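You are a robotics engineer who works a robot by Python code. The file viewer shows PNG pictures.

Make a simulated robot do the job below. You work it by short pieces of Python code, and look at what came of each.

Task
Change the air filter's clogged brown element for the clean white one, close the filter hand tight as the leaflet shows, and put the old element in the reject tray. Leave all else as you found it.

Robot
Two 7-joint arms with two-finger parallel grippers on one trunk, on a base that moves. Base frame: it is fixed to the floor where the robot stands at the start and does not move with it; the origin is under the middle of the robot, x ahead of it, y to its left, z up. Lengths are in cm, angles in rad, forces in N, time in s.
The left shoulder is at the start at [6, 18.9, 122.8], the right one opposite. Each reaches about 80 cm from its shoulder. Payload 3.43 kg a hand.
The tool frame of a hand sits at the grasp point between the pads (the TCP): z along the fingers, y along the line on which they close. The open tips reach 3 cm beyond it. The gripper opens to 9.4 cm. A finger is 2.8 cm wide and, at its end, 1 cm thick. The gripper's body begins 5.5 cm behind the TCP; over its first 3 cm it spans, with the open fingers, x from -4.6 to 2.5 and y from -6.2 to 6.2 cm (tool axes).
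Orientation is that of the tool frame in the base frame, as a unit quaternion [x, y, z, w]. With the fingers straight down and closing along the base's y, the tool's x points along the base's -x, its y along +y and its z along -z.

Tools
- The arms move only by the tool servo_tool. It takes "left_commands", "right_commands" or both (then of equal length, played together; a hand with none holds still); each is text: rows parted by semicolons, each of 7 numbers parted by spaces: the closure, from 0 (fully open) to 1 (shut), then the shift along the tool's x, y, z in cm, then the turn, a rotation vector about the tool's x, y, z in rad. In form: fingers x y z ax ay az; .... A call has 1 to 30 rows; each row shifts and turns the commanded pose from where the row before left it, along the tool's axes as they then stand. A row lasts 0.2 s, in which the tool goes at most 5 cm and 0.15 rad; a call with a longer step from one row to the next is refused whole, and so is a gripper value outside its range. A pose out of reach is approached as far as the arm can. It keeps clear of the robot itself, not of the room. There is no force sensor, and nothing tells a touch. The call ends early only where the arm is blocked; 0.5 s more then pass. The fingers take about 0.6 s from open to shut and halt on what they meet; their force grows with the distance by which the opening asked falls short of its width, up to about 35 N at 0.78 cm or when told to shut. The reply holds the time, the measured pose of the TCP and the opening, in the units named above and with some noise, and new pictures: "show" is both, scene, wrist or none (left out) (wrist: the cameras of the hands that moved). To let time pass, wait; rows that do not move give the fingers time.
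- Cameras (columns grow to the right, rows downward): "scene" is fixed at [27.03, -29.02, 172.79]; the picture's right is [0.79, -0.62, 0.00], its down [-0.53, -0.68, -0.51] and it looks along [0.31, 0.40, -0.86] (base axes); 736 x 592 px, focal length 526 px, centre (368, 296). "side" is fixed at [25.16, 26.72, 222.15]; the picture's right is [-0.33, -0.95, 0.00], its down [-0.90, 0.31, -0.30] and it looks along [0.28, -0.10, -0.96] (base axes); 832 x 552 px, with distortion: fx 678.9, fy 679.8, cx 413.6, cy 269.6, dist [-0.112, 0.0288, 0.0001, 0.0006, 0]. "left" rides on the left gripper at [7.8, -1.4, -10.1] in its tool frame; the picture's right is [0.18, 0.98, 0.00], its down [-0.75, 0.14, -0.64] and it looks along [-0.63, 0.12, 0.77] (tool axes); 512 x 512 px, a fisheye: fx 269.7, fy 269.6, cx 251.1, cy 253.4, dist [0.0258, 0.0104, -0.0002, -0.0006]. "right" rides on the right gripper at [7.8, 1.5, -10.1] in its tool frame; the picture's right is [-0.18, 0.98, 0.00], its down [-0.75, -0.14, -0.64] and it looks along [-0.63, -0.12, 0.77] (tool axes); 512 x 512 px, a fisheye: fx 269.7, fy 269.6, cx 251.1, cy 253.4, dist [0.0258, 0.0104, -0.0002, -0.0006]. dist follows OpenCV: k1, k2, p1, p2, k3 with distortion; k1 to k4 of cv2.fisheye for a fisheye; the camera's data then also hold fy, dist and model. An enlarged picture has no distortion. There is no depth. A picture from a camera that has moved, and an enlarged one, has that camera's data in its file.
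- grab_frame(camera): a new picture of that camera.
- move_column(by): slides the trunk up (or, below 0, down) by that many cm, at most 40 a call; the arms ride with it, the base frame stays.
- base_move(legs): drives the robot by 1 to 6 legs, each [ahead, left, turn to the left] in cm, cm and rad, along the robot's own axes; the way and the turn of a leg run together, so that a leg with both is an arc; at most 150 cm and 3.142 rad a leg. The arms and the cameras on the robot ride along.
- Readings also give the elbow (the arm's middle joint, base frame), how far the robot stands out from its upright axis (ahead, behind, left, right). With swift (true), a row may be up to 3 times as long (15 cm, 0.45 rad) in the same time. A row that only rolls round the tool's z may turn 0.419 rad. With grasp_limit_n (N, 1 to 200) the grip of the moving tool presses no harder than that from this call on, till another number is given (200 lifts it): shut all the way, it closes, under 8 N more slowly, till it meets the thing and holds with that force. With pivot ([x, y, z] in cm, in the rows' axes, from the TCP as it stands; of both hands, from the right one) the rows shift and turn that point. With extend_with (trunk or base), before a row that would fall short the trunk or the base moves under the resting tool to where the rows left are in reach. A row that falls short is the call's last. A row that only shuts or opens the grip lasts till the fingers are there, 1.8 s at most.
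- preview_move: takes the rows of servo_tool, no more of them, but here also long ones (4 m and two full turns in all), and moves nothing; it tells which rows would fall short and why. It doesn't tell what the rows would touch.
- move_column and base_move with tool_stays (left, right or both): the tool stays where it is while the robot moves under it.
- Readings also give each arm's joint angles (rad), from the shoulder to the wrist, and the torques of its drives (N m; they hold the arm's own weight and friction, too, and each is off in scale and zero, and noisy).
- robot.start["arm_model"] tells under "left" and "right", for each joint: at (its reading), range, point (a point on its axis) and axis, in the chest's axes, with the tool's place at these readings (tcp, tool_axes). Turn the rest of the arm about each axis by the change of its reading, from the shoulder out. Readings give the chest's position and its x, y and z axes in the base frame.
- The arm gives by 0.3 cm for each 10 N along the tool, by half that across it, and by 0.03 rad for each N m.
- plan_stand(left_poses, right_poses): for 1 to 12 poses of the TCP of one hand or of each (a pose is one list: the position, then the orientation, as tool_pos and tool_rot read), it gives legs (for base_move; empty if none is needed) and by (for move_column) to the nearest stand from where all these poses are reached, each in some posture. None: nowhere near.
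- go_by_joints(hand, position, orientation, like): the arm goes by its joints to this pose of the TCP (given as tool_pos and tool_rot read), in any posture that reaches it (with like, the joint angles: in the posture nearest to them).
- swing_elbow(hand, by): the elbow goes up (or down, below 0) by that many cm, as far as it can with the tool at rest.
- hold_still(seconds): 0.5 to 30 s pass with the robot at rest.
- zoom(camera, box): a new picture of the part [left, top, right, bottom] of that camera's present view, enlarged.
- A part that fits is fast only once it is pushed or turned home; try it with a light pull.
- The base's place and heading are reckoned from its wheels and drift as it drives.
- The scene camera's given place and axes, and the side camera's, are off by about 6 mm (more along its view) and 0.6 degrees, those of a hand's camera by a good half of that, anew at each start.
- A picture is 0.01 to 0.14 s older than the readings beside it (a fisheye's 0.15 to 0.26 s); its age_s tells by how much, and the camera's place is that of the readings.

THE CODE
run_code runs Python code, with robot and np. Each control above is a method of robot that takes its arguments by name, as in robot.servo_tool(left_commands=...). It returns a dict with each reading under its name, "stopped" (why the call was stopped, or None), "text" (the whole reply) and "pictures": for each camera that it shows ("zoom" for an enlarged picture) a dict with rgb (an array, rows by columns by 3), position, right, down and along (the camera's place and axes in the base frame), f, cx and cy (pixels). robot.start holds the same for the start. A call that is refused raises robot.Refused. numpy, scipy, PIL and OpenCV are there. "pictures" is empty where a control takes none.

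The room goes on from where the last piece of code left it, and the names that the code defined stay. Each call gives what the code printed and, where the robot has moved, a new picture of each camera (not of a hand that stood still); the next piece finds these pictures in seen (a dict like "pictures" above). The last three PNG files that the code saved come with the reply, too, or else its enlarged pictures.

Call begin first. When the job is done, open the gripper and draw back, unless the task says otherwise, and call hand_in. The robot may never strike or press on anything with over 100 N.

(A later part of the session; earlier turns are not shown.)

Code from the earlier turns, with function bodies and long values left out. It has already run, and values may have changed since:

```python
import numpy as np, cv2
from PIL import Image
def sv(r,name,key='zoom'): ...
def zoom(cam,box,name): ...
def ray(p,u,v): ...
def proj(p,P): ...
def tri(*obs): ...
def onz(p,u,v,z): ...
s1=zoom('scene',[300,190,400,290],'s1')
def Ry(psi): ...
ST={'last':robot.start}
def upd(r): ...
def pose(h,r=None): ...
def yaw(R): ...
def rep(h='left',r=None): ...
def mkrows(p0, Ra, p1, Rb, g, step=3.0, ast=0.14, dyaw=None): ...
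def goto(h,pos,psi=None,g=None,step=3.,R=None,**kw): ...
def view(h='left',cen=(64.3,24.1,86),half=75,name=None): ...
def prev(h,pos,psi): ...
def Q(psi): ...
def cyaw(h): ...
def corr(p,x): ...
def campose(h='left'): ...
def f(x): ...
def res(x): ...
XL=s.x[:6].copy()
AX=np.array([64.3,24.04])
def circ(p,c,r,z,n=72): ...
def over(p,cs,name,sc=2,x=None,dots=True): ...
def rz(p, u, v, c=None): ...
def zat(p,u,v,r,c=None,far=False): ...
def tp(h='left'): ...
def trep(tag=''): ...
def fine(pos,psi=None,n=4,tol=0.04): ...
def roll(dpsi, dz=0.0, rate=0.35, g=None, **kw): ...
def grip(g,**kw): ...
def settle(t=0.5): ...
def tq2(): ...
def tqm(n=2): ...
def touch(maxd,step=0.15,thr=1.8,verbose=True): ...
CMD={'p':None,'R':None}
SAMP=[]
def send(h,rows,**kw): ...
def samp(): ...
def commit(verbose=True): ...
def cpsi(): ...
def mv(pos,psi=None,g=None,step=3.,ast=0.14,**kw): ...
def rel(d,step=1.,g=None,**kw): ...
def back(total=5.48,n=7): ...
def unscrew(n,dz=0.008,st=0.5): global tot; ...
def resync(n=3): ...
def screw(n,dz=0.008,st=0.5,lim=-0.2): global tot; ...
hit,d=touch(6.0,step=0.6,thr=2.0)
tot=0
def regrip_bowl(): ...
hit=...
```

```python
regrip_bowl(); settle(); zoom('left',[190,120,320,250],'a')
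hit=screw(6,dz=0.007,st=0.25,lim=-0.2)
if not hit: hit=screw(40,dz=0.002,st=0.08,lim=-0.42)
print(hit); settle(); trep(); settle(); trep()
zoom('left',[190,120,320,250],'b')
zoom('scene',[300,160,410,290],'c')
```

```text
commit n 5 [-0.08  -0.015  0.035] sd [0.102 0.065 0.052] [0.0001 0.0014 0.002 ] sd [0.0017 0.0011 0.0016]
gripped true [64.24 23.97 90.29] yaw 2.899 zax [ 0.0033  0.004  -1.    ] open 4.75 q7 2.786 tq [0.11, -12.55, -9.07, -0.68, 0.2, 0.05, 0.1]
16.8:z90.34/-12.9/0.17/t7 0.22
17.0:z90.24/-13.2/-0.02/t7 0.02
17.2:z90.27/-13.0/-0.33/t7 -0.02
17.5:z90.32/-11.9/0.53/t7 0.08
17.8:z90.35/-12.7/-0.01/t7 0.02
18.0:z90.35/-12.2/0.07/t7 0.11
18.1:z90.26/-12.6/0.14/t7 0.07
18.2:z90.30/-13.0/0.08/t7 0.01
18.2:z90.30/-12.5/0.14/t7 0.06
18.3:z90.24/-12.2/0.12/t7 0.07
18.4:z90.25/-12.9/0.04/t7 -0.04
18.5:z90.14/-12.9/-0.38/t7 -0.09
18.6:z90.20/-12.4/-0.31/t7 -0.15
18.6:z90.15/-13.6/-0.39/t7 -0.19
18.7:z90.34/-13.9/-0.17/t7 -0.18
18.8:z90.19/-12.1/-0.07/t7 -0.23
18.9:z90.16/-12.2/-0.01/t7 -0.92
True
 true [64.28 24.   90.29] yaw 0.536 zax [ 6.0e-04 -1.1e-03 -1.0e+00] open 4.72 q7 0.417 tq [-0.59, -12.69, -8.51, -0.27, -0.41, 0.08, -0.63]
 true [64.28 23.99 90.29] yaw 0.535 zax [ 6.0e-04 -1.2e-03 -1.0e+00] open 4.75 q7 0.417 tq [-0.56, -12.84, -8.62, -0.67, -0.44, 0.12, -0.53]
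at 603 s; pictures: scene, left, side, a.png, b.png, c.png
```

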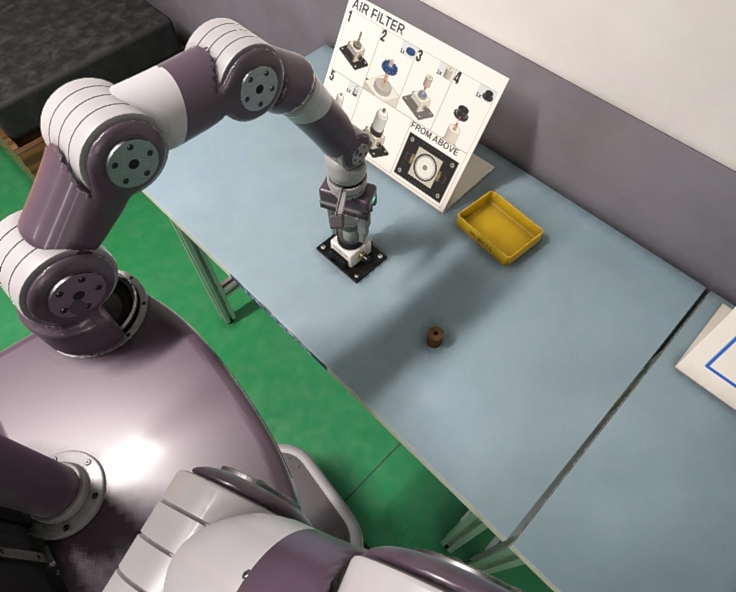

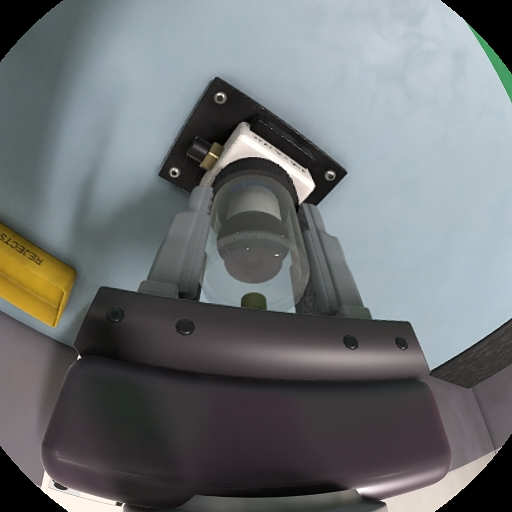

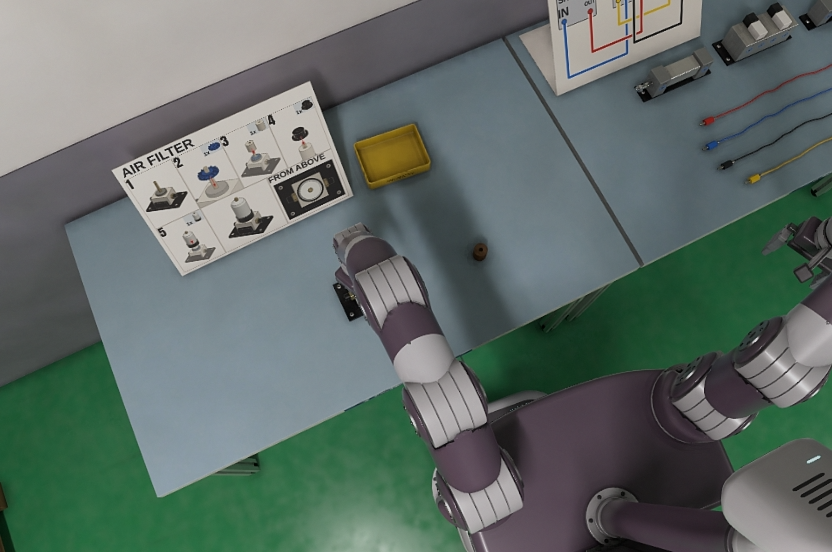

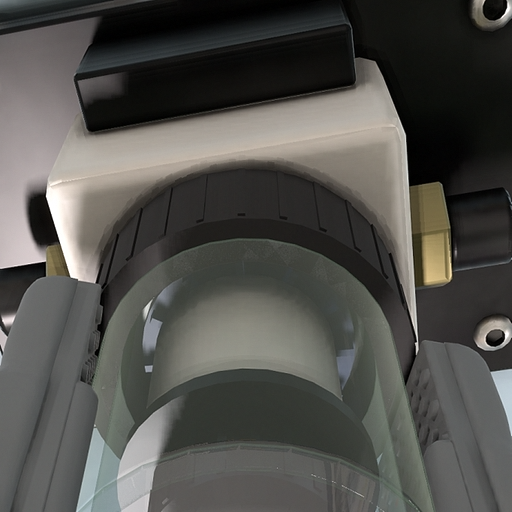

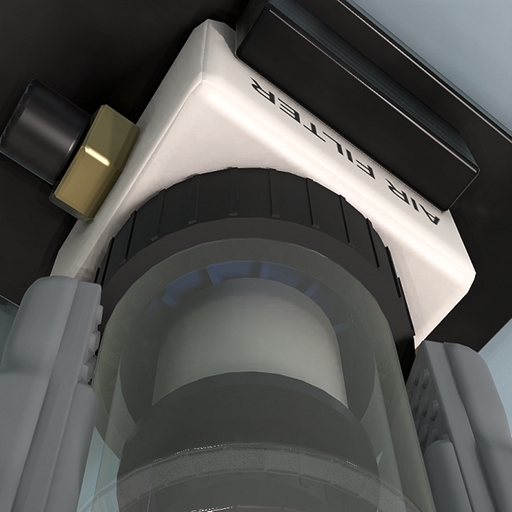

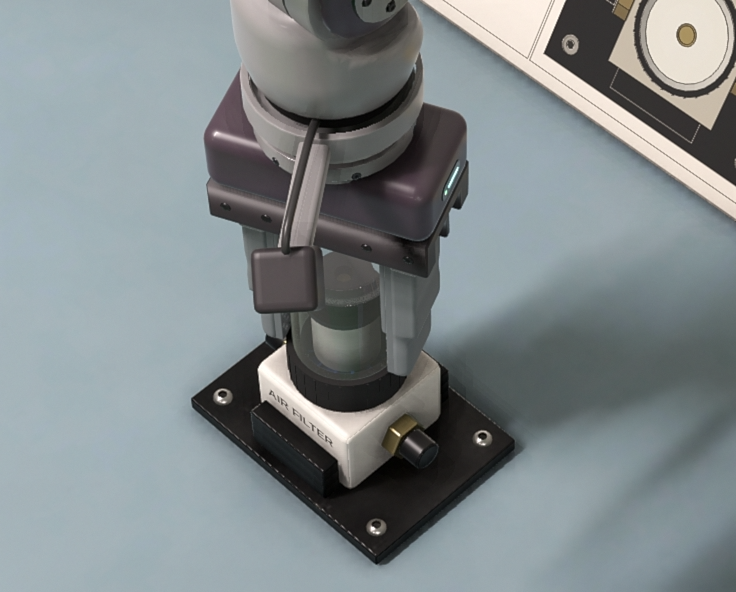

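```python
grip(0.15); rel([0,0,5],step=1.5); rel([0,0,6],step=2)
mv([56.87,19.02,101],0.6); mv([56.87,19.02,99],0.6); settle(); fin=view(half=85,name='a')
mv([60,12,102],0.0); mv([64.2,-2.06,100],0.0); settle()
zoom('scene',[300,190,400,290],'b')
goto('right',[36,-50,110],1.7); settle(); rep('right')
r=robot.grab_frame(camera='right'); pr=r['pictures']['right']; Image.fromarray(pr['rgb']).resize((1024,1024)).save('c.png')
```

```text
right t 617.3 pos [ 36.08 -49.7  109.84] yaw 1.695 zax [ 0.003 -0.003 -1.   ] open 9.4 q [1.094, 0.195, 0.401, 1.878, 0.0, 0.66, -2.791] tq [-0.07, -9.79, -7.91, -3.9, -0.05, -0.06, 0.04] stop None
at 617 s; pictures: scene, right, left, side, a.png, b.png, c.png
```

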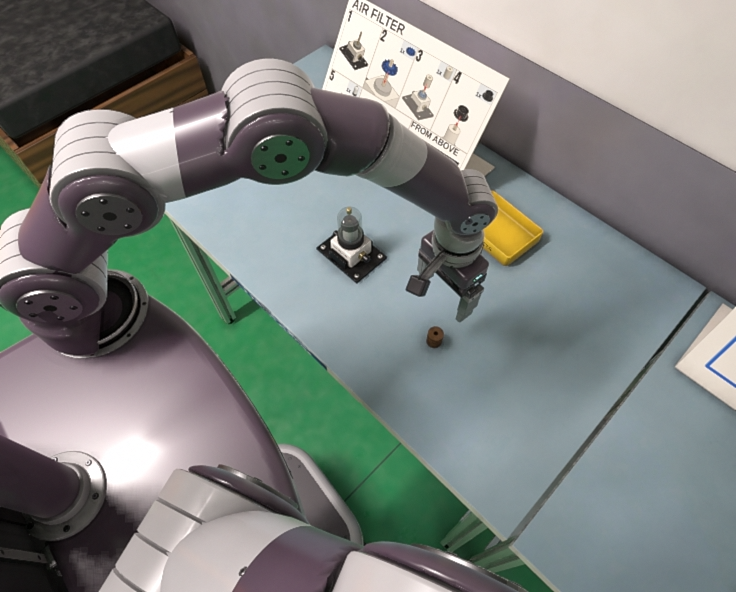

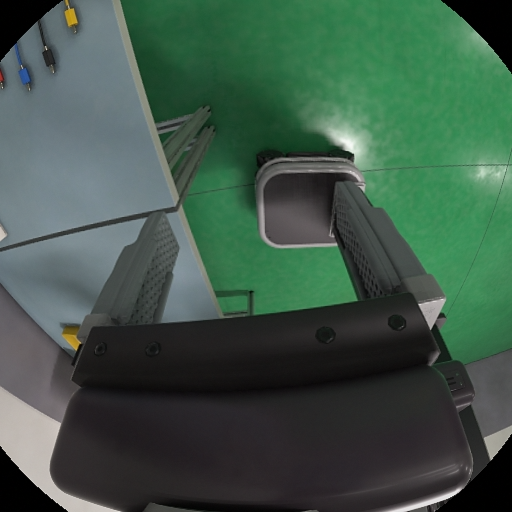

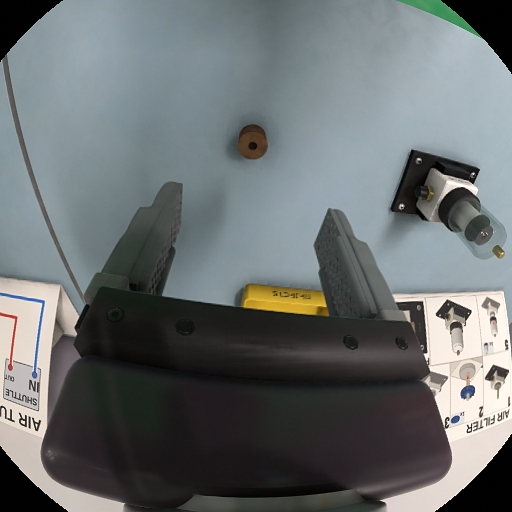

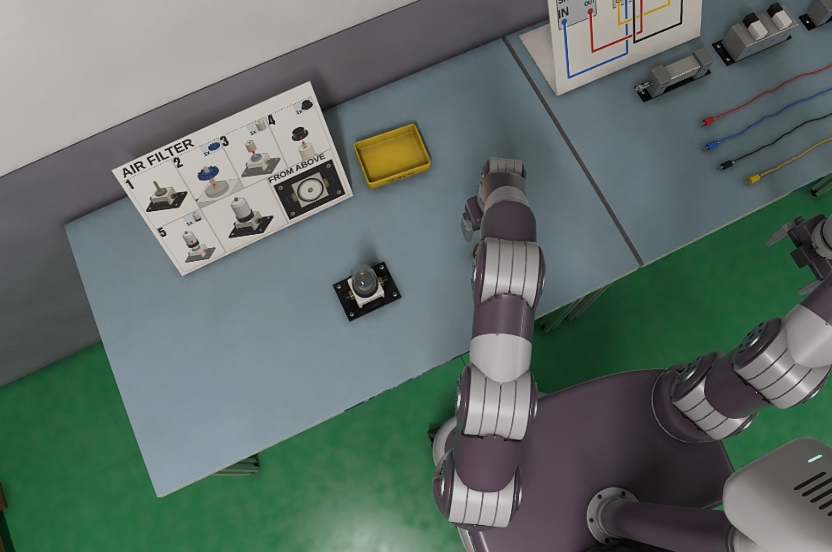

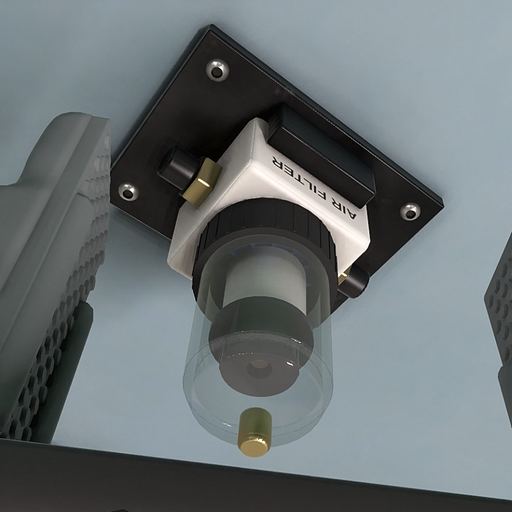

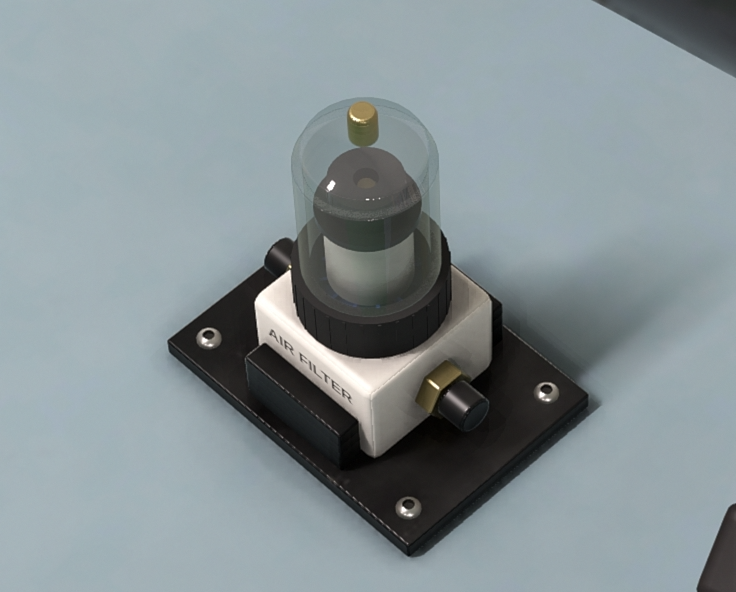

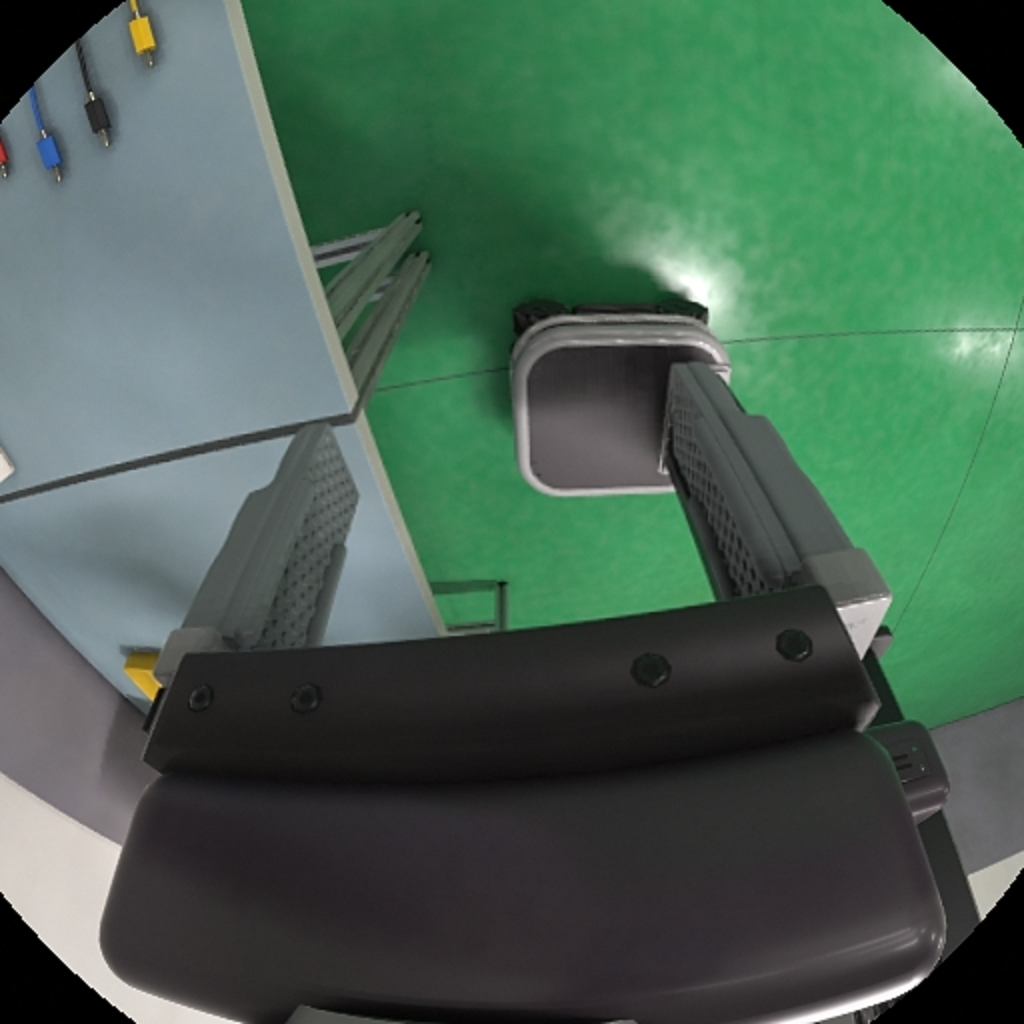

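```python
goto('right',[34,-48,110],0.0)
mv([64.18,-2.06,90],0.0,g=0.4); mv([64.18,-2.06,84.5],0.0,step=1.5); settle(); trep()
grip(1.0,grasp_limit_n=20); settle(); trep('gripped'); zoom('left',[190,130,320,260],'a')
rel([0,0,3],step=1); mv([60,2,100],0.0); settle(); trep()
r=upd(robot.base_move(legs=[[10,0,0]])); print(r['stopped'],r['robot x, y, heading'])
```

```text
true [64.03 -2.05 84.41] yaw -0.001 zax [ 0.0047  0.0025 -1.    ] open 5.62 q7 0.449 tq [0.01, -15.51, -9.49, -0.99, 0.18, 0.18, 0.08]
gripped true [63.92 -2.09 84.4 ] yaw -0.003 zax [-6.0e-04  1.3e-03 -1.0e+00] open 2.84 q7 0.443 tq [0.79, -15.09, -9.53, -0.82, 0.16, 0.13, 0.13]
 true [59.85  1.74 99.76] yaw -0.001 zax [-0.001   0.0028 -1.    ] open 2.84 q7 0.401 tq [0.39, -12.04, -9.66, -1.37, 0.18, 0.2, 0.06]
None [23.78, 0.26, -0.003]
at 629 s; pictures: scene, right, left, side, a.png
```

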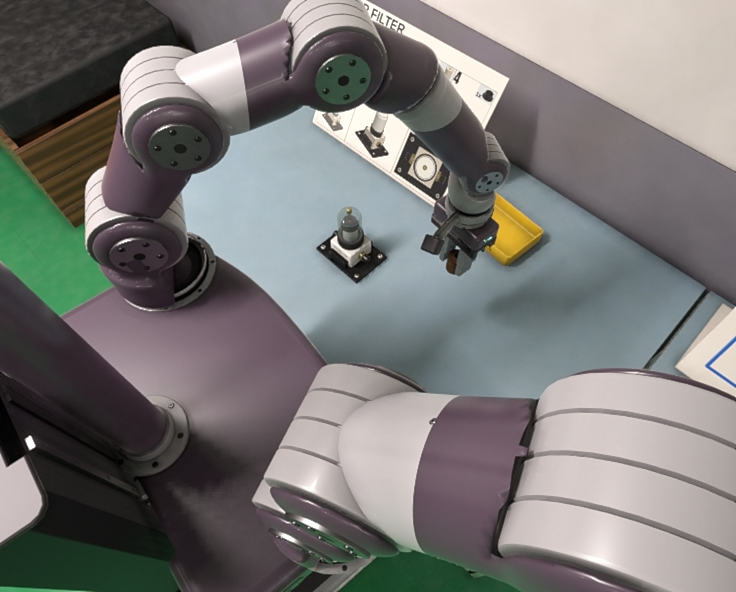

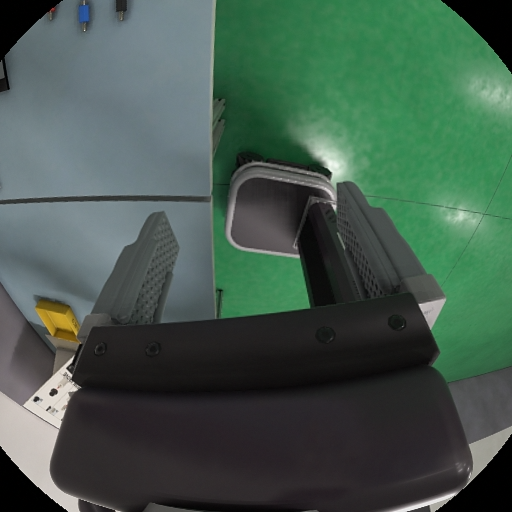

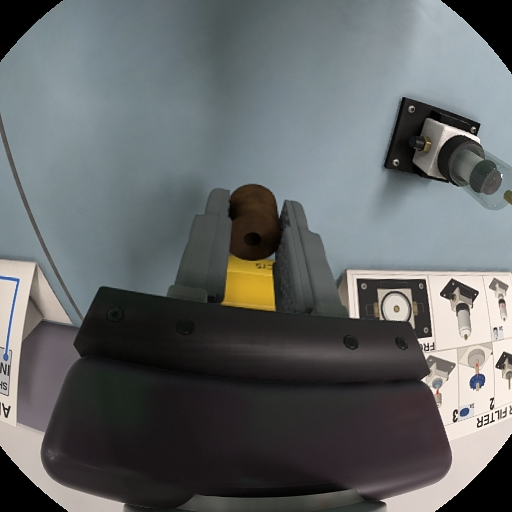

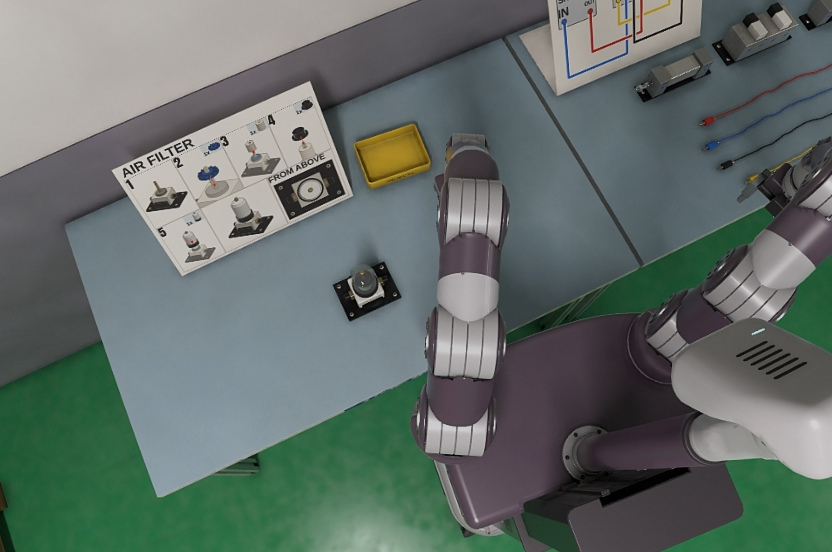

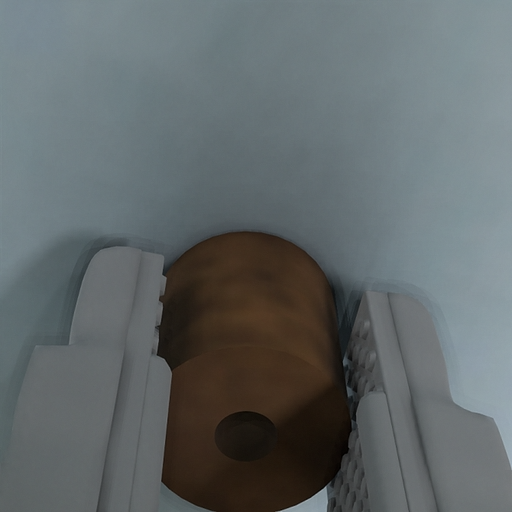

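```python
rep('right'); rep('left')
def cyaw(h):
    p,R=pose(h); y=yaw(R); q=ST['last'][h+'_joint angles']
    est=q[6]+q[0] if h=='left' else -q[6]-q[0]
    return y+2*np.pi*np.round((est-y)/(2*np.pi))
print(cyaw('right'))
print('chest front',onz(seen['side'],560,322,112),onz(seen['side'],560,322,105),onz(seen['scene'],300,335,112))
pr=seen['right']; print('column',onz(pr,298,248,28),'base front',onz(pr,227,225,28),'table edge',onz(pr,213,240,79.5))
print(ST['last']['stands out'])
```

```text
right t 628.8 pos [ 46.12 -49.65 109.79] yaw 1.928 zax [-0.009 -0.006 -1.   ] open 9.4 q [1.086, 0.216, 0.377, 1.899, -0.016, 0.644, -3.004] tq [0.65, -10.19, -8.0, -3.39, 0.01, -0.1, 0.02] stop None
left t 628.8 pos [70.18  1.82 99.59] yaw -0.004 zax [-0.002  0.004 -1.   ] open 2.84 q [-0.4, 0.574, 0.553, 1.384, -0.002, 0.632, 0.4] tq [-0.17, -13.3, -9.16, -0.79, 0.11, 0.18, 0.21] stop None
1.9278583031974552
chest front [ 40.72  -4.49 112.  ] [ 41.71  -6.48 105.  ] [3.862e+01 6.000e-02 1.120e+02]
column [13.53 11.27 28.  ] base front [45.69  4.45 28.  ] table edge [ 48.94 -26.32  79.5 ]
[51.4, 24.6, 27.3, 59.6]
at 629 s; pictures: none, as the robot has not moved
```

```python
goto('right',[42,-48,111],0.0); rep('right')
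r=upd(robot.base_move(legs=[[10,0,0]])); print(r['stopped'],r['robot x, y, heading'])
settle(); CMD['p'],CMD['R']=tp(); resync(3)
mv([85,8,97],0.0); settle(); trep(); rep()
t1=robot.grab_frame(camera='left')['pictures']['left']; Image.fromarray(t1['rgb']).resize((1024,1024),Image.BICUBIC).save('a.png')
prev('left',[90.5,8.5,84.5],0)
```

```text
right t 631.9 pos [ 41.83 -47.81 110.93] yaw -0.004 zax [ 0.002 -0.002 -1.   ] open 9.4 q [1.182, 0.096, 0.401, 2.007, -0.002, 0.634, -1.178] tq [-0.23, -8.01, -7.34, -3.92, -0.12, 0.08, 0.03] stop None
None [34.1, -0.03, -0.005]
commit n 4 [ 0.022  0.065 -0.112] sd [0.038 0.08  0.054] [0.002  0.0012 0.0016] sd [0.0014 0.0025 0.0022]
 true [85.    7.99 96.96] yaw 0.001 zax [ 0.0017 -0.0029 -1.    ] open 2.84 q7 0.23 tq [-0.13, -13.85, -9.67, -1.2, 0.15, 0.09, 0.07]
left t 637.9 pos [85.06  7.9  97.06] yaw 0.002 zax [ 0.002 -0.004 -1.   ] open 2.84 q [-0.227, 0.726, 0.511, 1.246, 0.005, 0.654, 0.23] tq [-0.13, -13.85, -9.67, -1.2, 0.15, 0.09, 0.07] stop None
[90.5, 8.5, 84.5] 0 every row is in reach
at 638 s; pictures: scene, right, left, side, a.png
```

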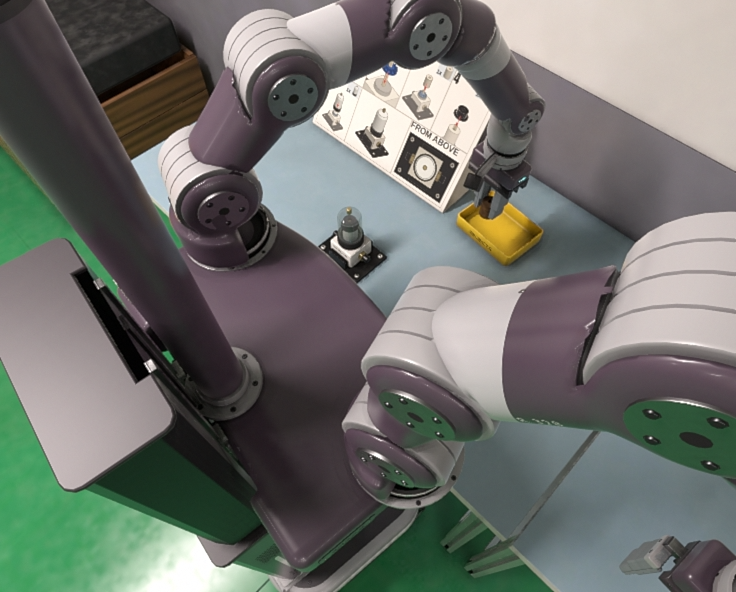

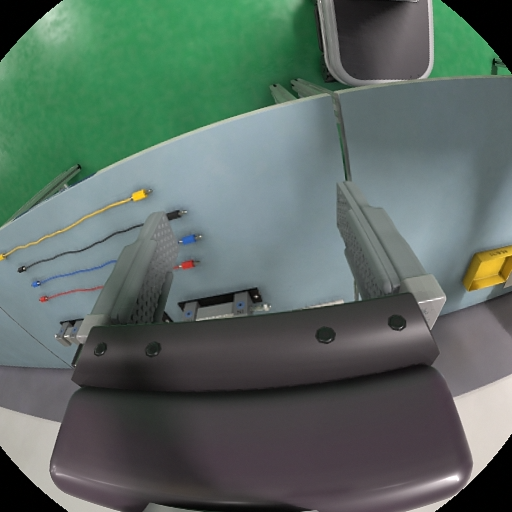

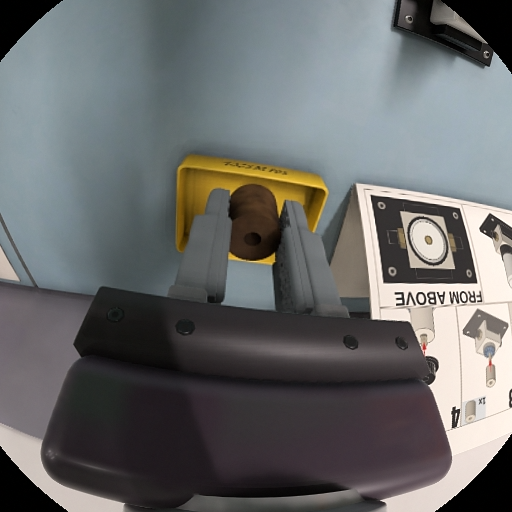

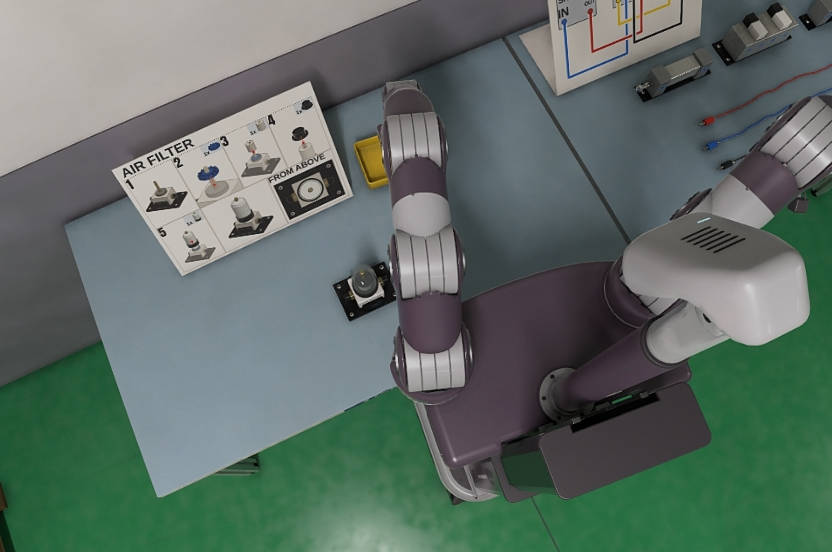

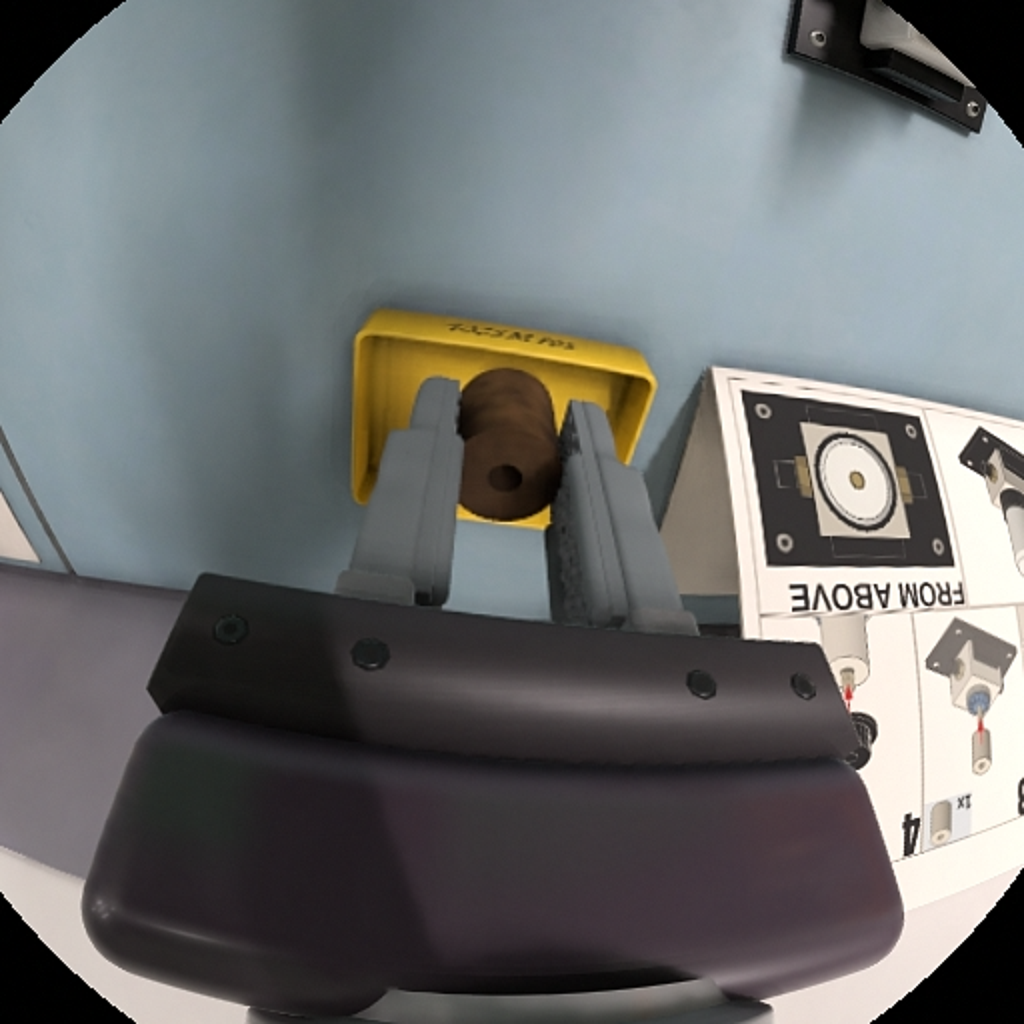

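```python
q=corr(t1,XL)
print('bottom near corners',onz(q,188,154,79.6),onz(q,321,176,79.6))
for zz in (82.5,83,83.5):
    print(zz,onz(q,177,166,zz),onz(q,329,189,zz),onz(q,177,251,zz),onz(q,262,264,zz))
print('leaflet corner',onz(q,356,183,79.6))
```

```text
bottom near corners [87.16  1.39 79.6 ] [87.   16.04 79.6 ]
82.5 [87.47  0.91 82.5 ] [87.12 16.3  82.5 ] [98.34  1.21 82.5 ] [98.46 11.67 82.5 ]
83 [87.25  1.03 83.  ] [86.91 16.1  83.  ] [97.91  1.31 83.  ] [98.02 11.56 83.  ]
83.5 [87.04  1.14 83.5 ] [86.7 15.9 83.5] [97.47  1.42 83.5 ] [97.58 11.46 83.5 ]
leaflet corner [86.82 20.38 79.6 ]
at 638 s; pictures: none, as the robot has not moved
```

```python
prev('left',[91.5,8.2,84.2],0)
mv([91.5,8.2,93],0.0); mv([91.5,8.2,86],0.0,step=1.5); settle(); trep()
hit,d=touch(2.2,step=0.15,thr=1.6); print(hit); settle(); trep()
```

```text
[91.5, 8.2, 84.2] 0 every row is in reach
 true [91.43  8.12 86.  ] yaw 0.002 zax [ 6.0e-04 -4.4e-03 -1.0e+00] open 2.84 q7 0.199 tq [0.43, -16.23, -9.47, -1.48, 0.14, 0.21, 0.16]
  d 0.15 [91.56  8.12 85.91] f -0.37
  d 0.30 [91.44  8.16 85.64] f -0.04
  d 0.45 [91.44  8.2  85.56] f -0.34
  d 0.60 [91.57  8.08 85.43] f -0.55
  d 0.75 [91.47  8.25 85.38] f -0.12
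  d 0.90 [91.5   8.13 85.17] f -0.13
  d 1.05 [91.41  8.23 84.9 ] f -0.27
  d 1.20 [91.44  8.19 84.83] f -0.42
  d 1.35 [91.47  8.17 84.79] f 0.00
  d 1.50 [91.42  8.29 84.77] f 3.06
True
 true [91.42  8.28 84.76] yaw 0.003 zax [ 0.0058 -0.0013 -1.    ] open 2.84 q7 0.202 tq [0.31, -13.34, -7.75, -0.5, 0.3, -0.01, 0.09]
at 648 s; pictures: scene, left, side
```

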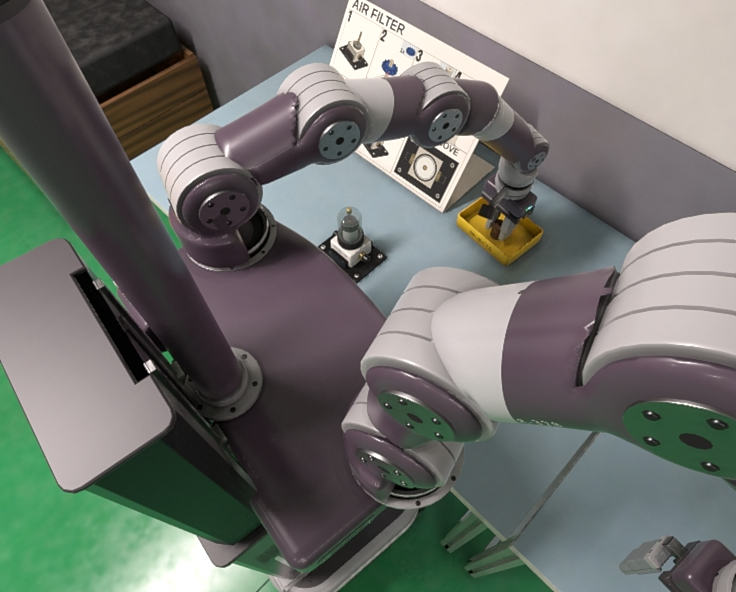

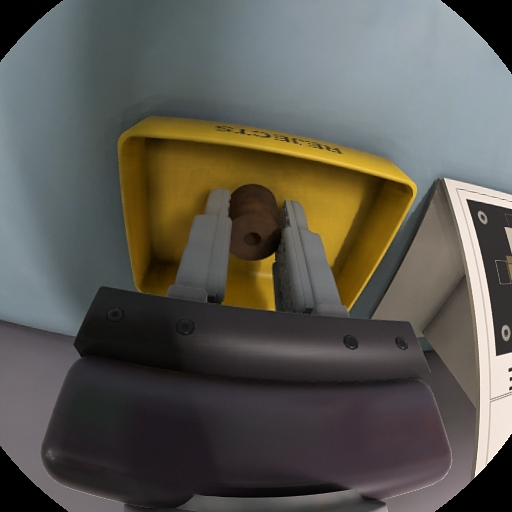

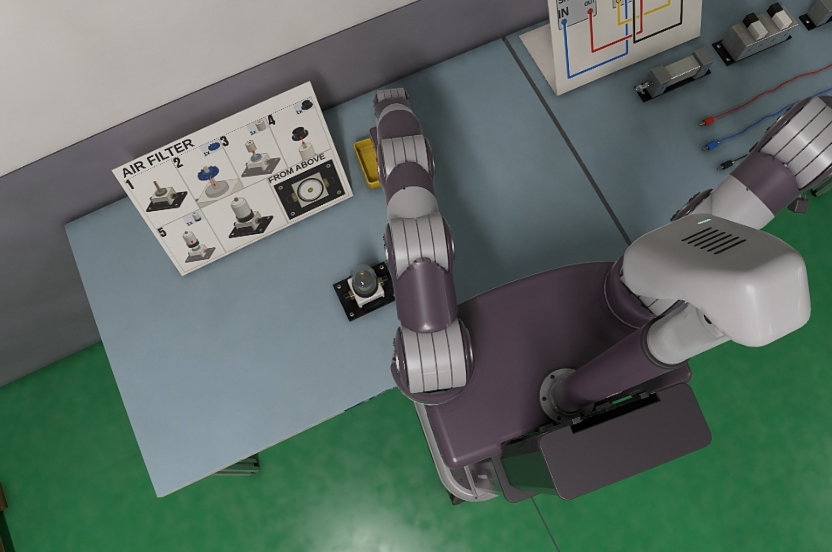

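```python
rel([0,0,0.12]); grip(0.45); rel([0,0,7],step=1.5); mv([84,7,105],0.0); grip(0.0,grasp_limit_n=200); mv([78,10,108],0.0)
r=upd(robot.base_move(legs=[[-25,0,0]])); print(r['stopped'],r['robot x, y, heading'])
settle(2.0); rep(); rep('right')
zoom('side',[335,105,445,205],'a'); s9=zoom('scene',[300,190,400,290],'b'); zoom('scene',[450,180,560,275],'c')
```

```text
None [8.61, 0.27, -0.011]
left t 657.8 pos [ 52.93  10.03 108.24] yaw -0.004 zax [ 0.002 -0.    -1.   ] open 9.39 q [-0.218, 0.278, 0.545, 1.599, 0.002, 0.719, 0.225] tq [0.22, -9.88, -9.08, -1.77, 0.16, 0.2, 0.07] stop None
right t 657.8 pos [ 26.15 -47.84 110.94] yaw -0.008 zax [-0.    -0.002 -1.   ] open 9.4 q [1.18, 0.098, 0.401, 2.005, -0.002, 0.634, -1.18] tq [-0.22, -7.96, -7.52, -3.94, -0.02, 0.0, 0.06] stop None
at 658 s; pictures: scene, right, left, side, a.png, b.png, c.png
```

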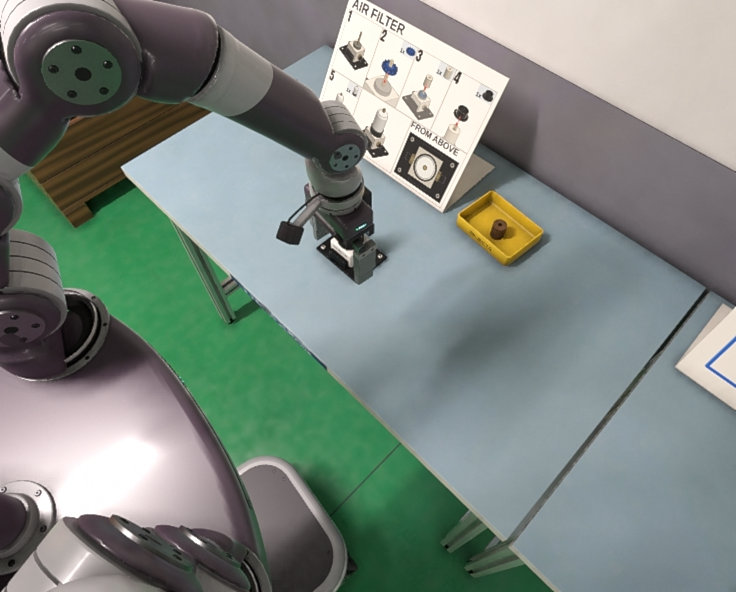

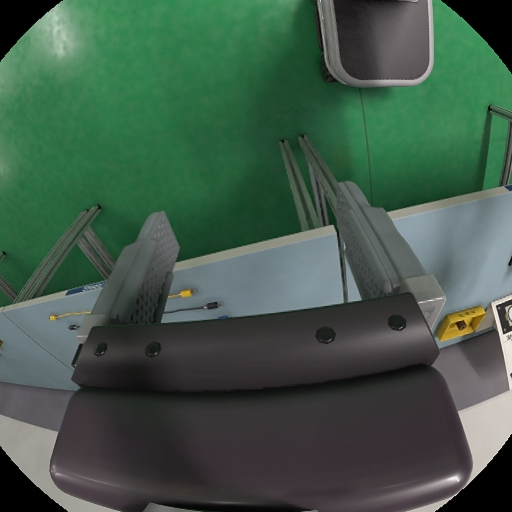

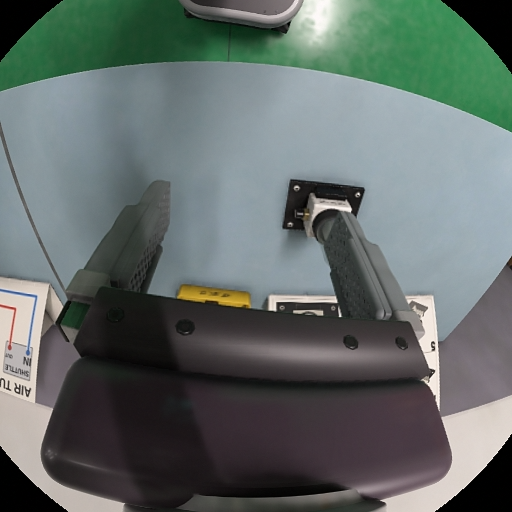

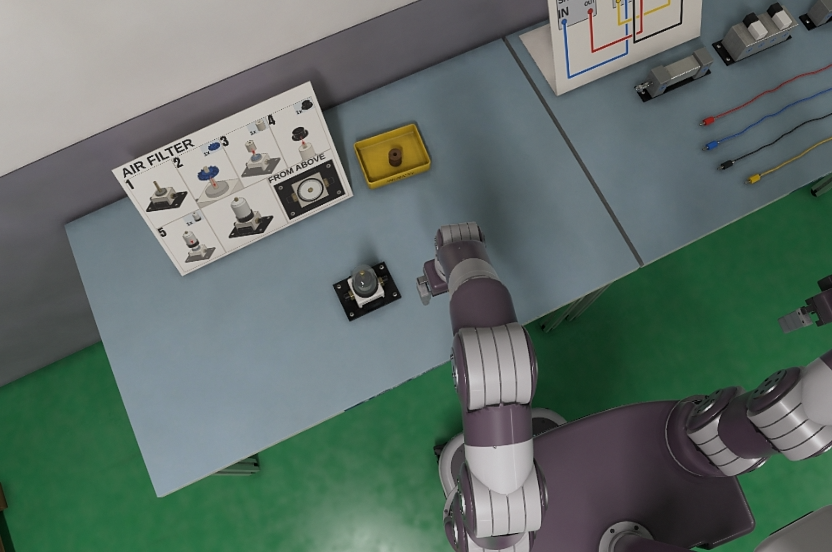

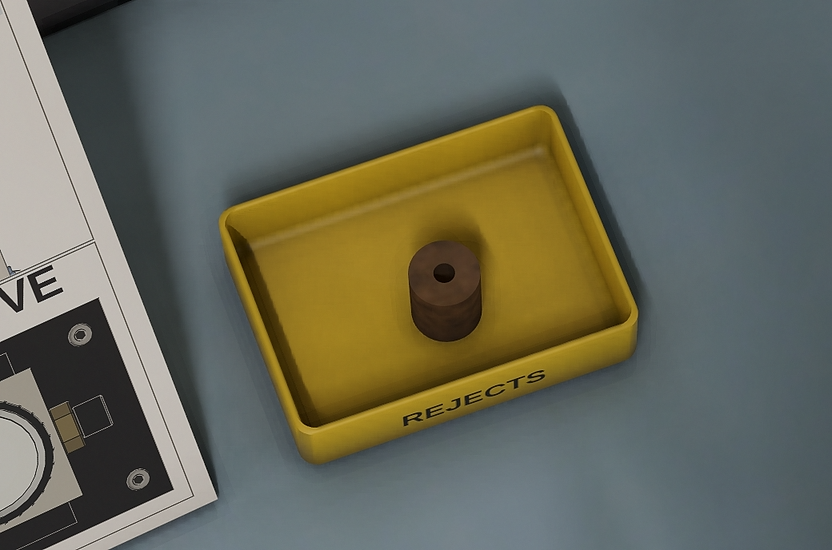

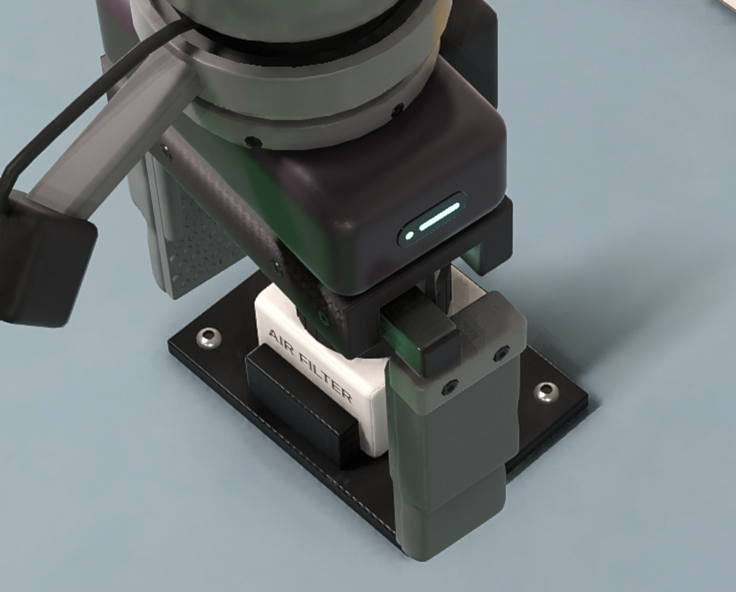

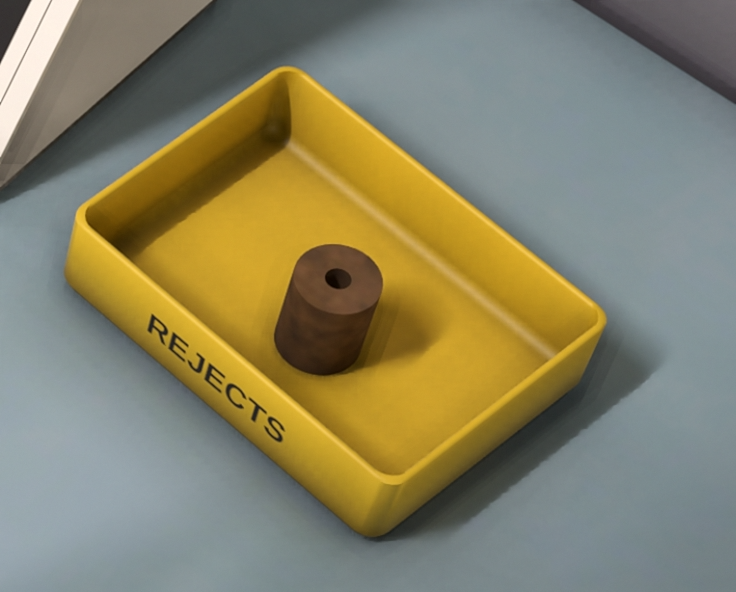

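```python
goto('left',[48,33,110],0.0); settle(1.0)
s9=zoom('scene',[300,190,400,290],'t')
Image.fromarray(np.hstack([s1['rgb'][60:570,150:600],s9['rgb'][60:570,150:600]])).save('m.png')
```

```text
at 661 s; pictures: scene, left, side, t.png, m.png
```

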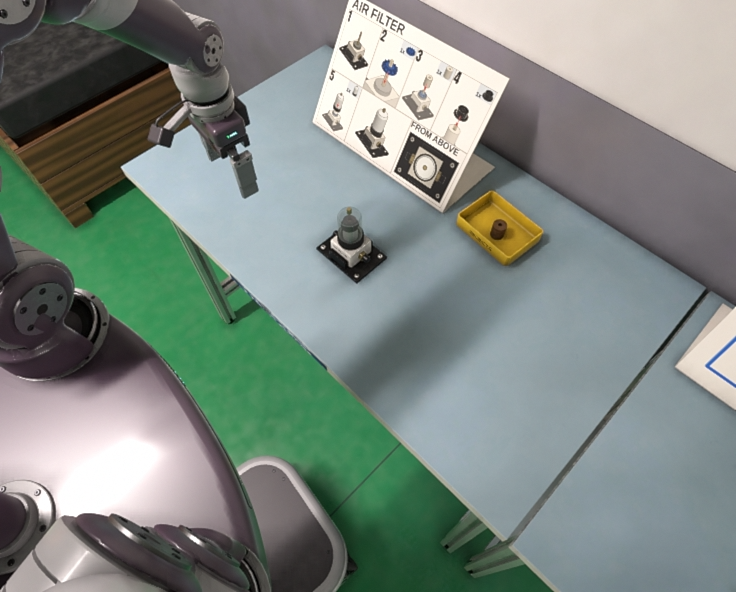

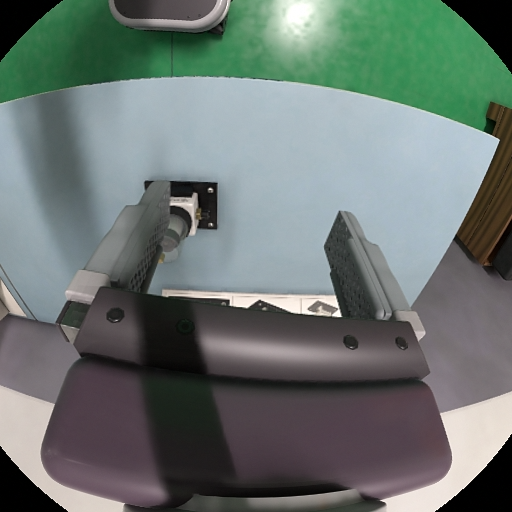

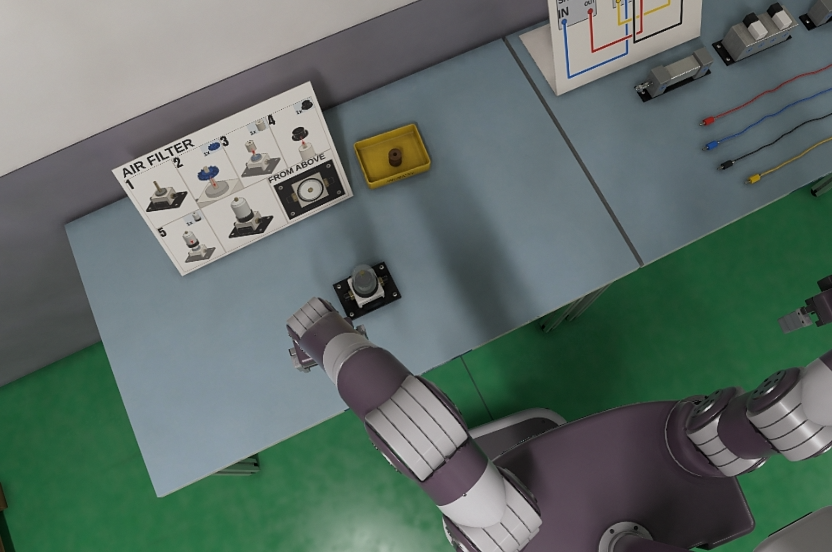

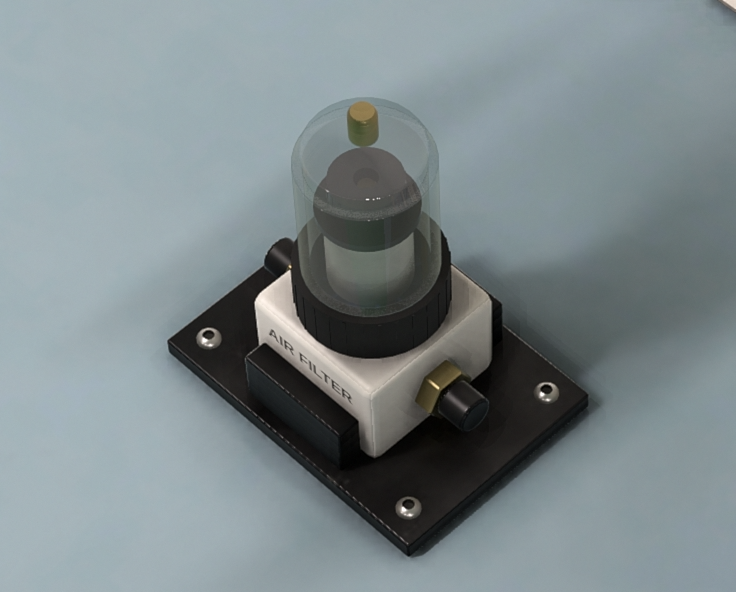

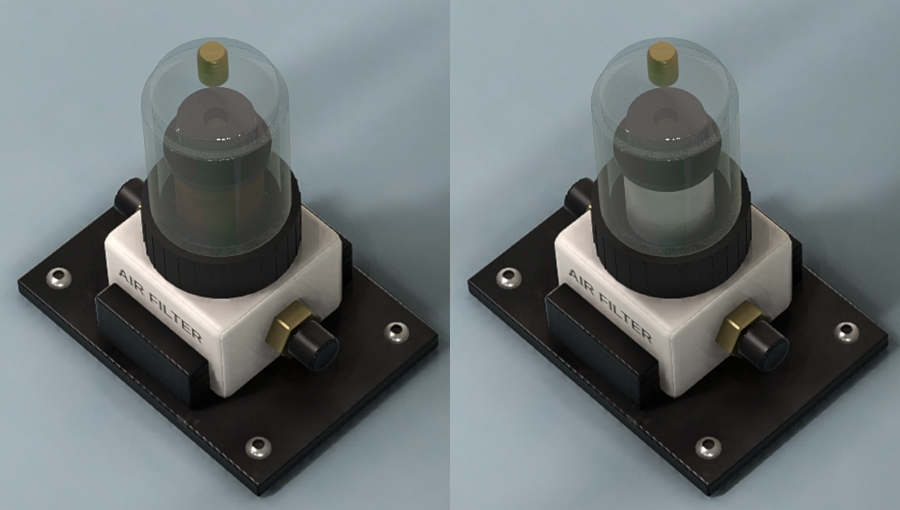

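Request:
hand_in()

```text
Handed in.
```

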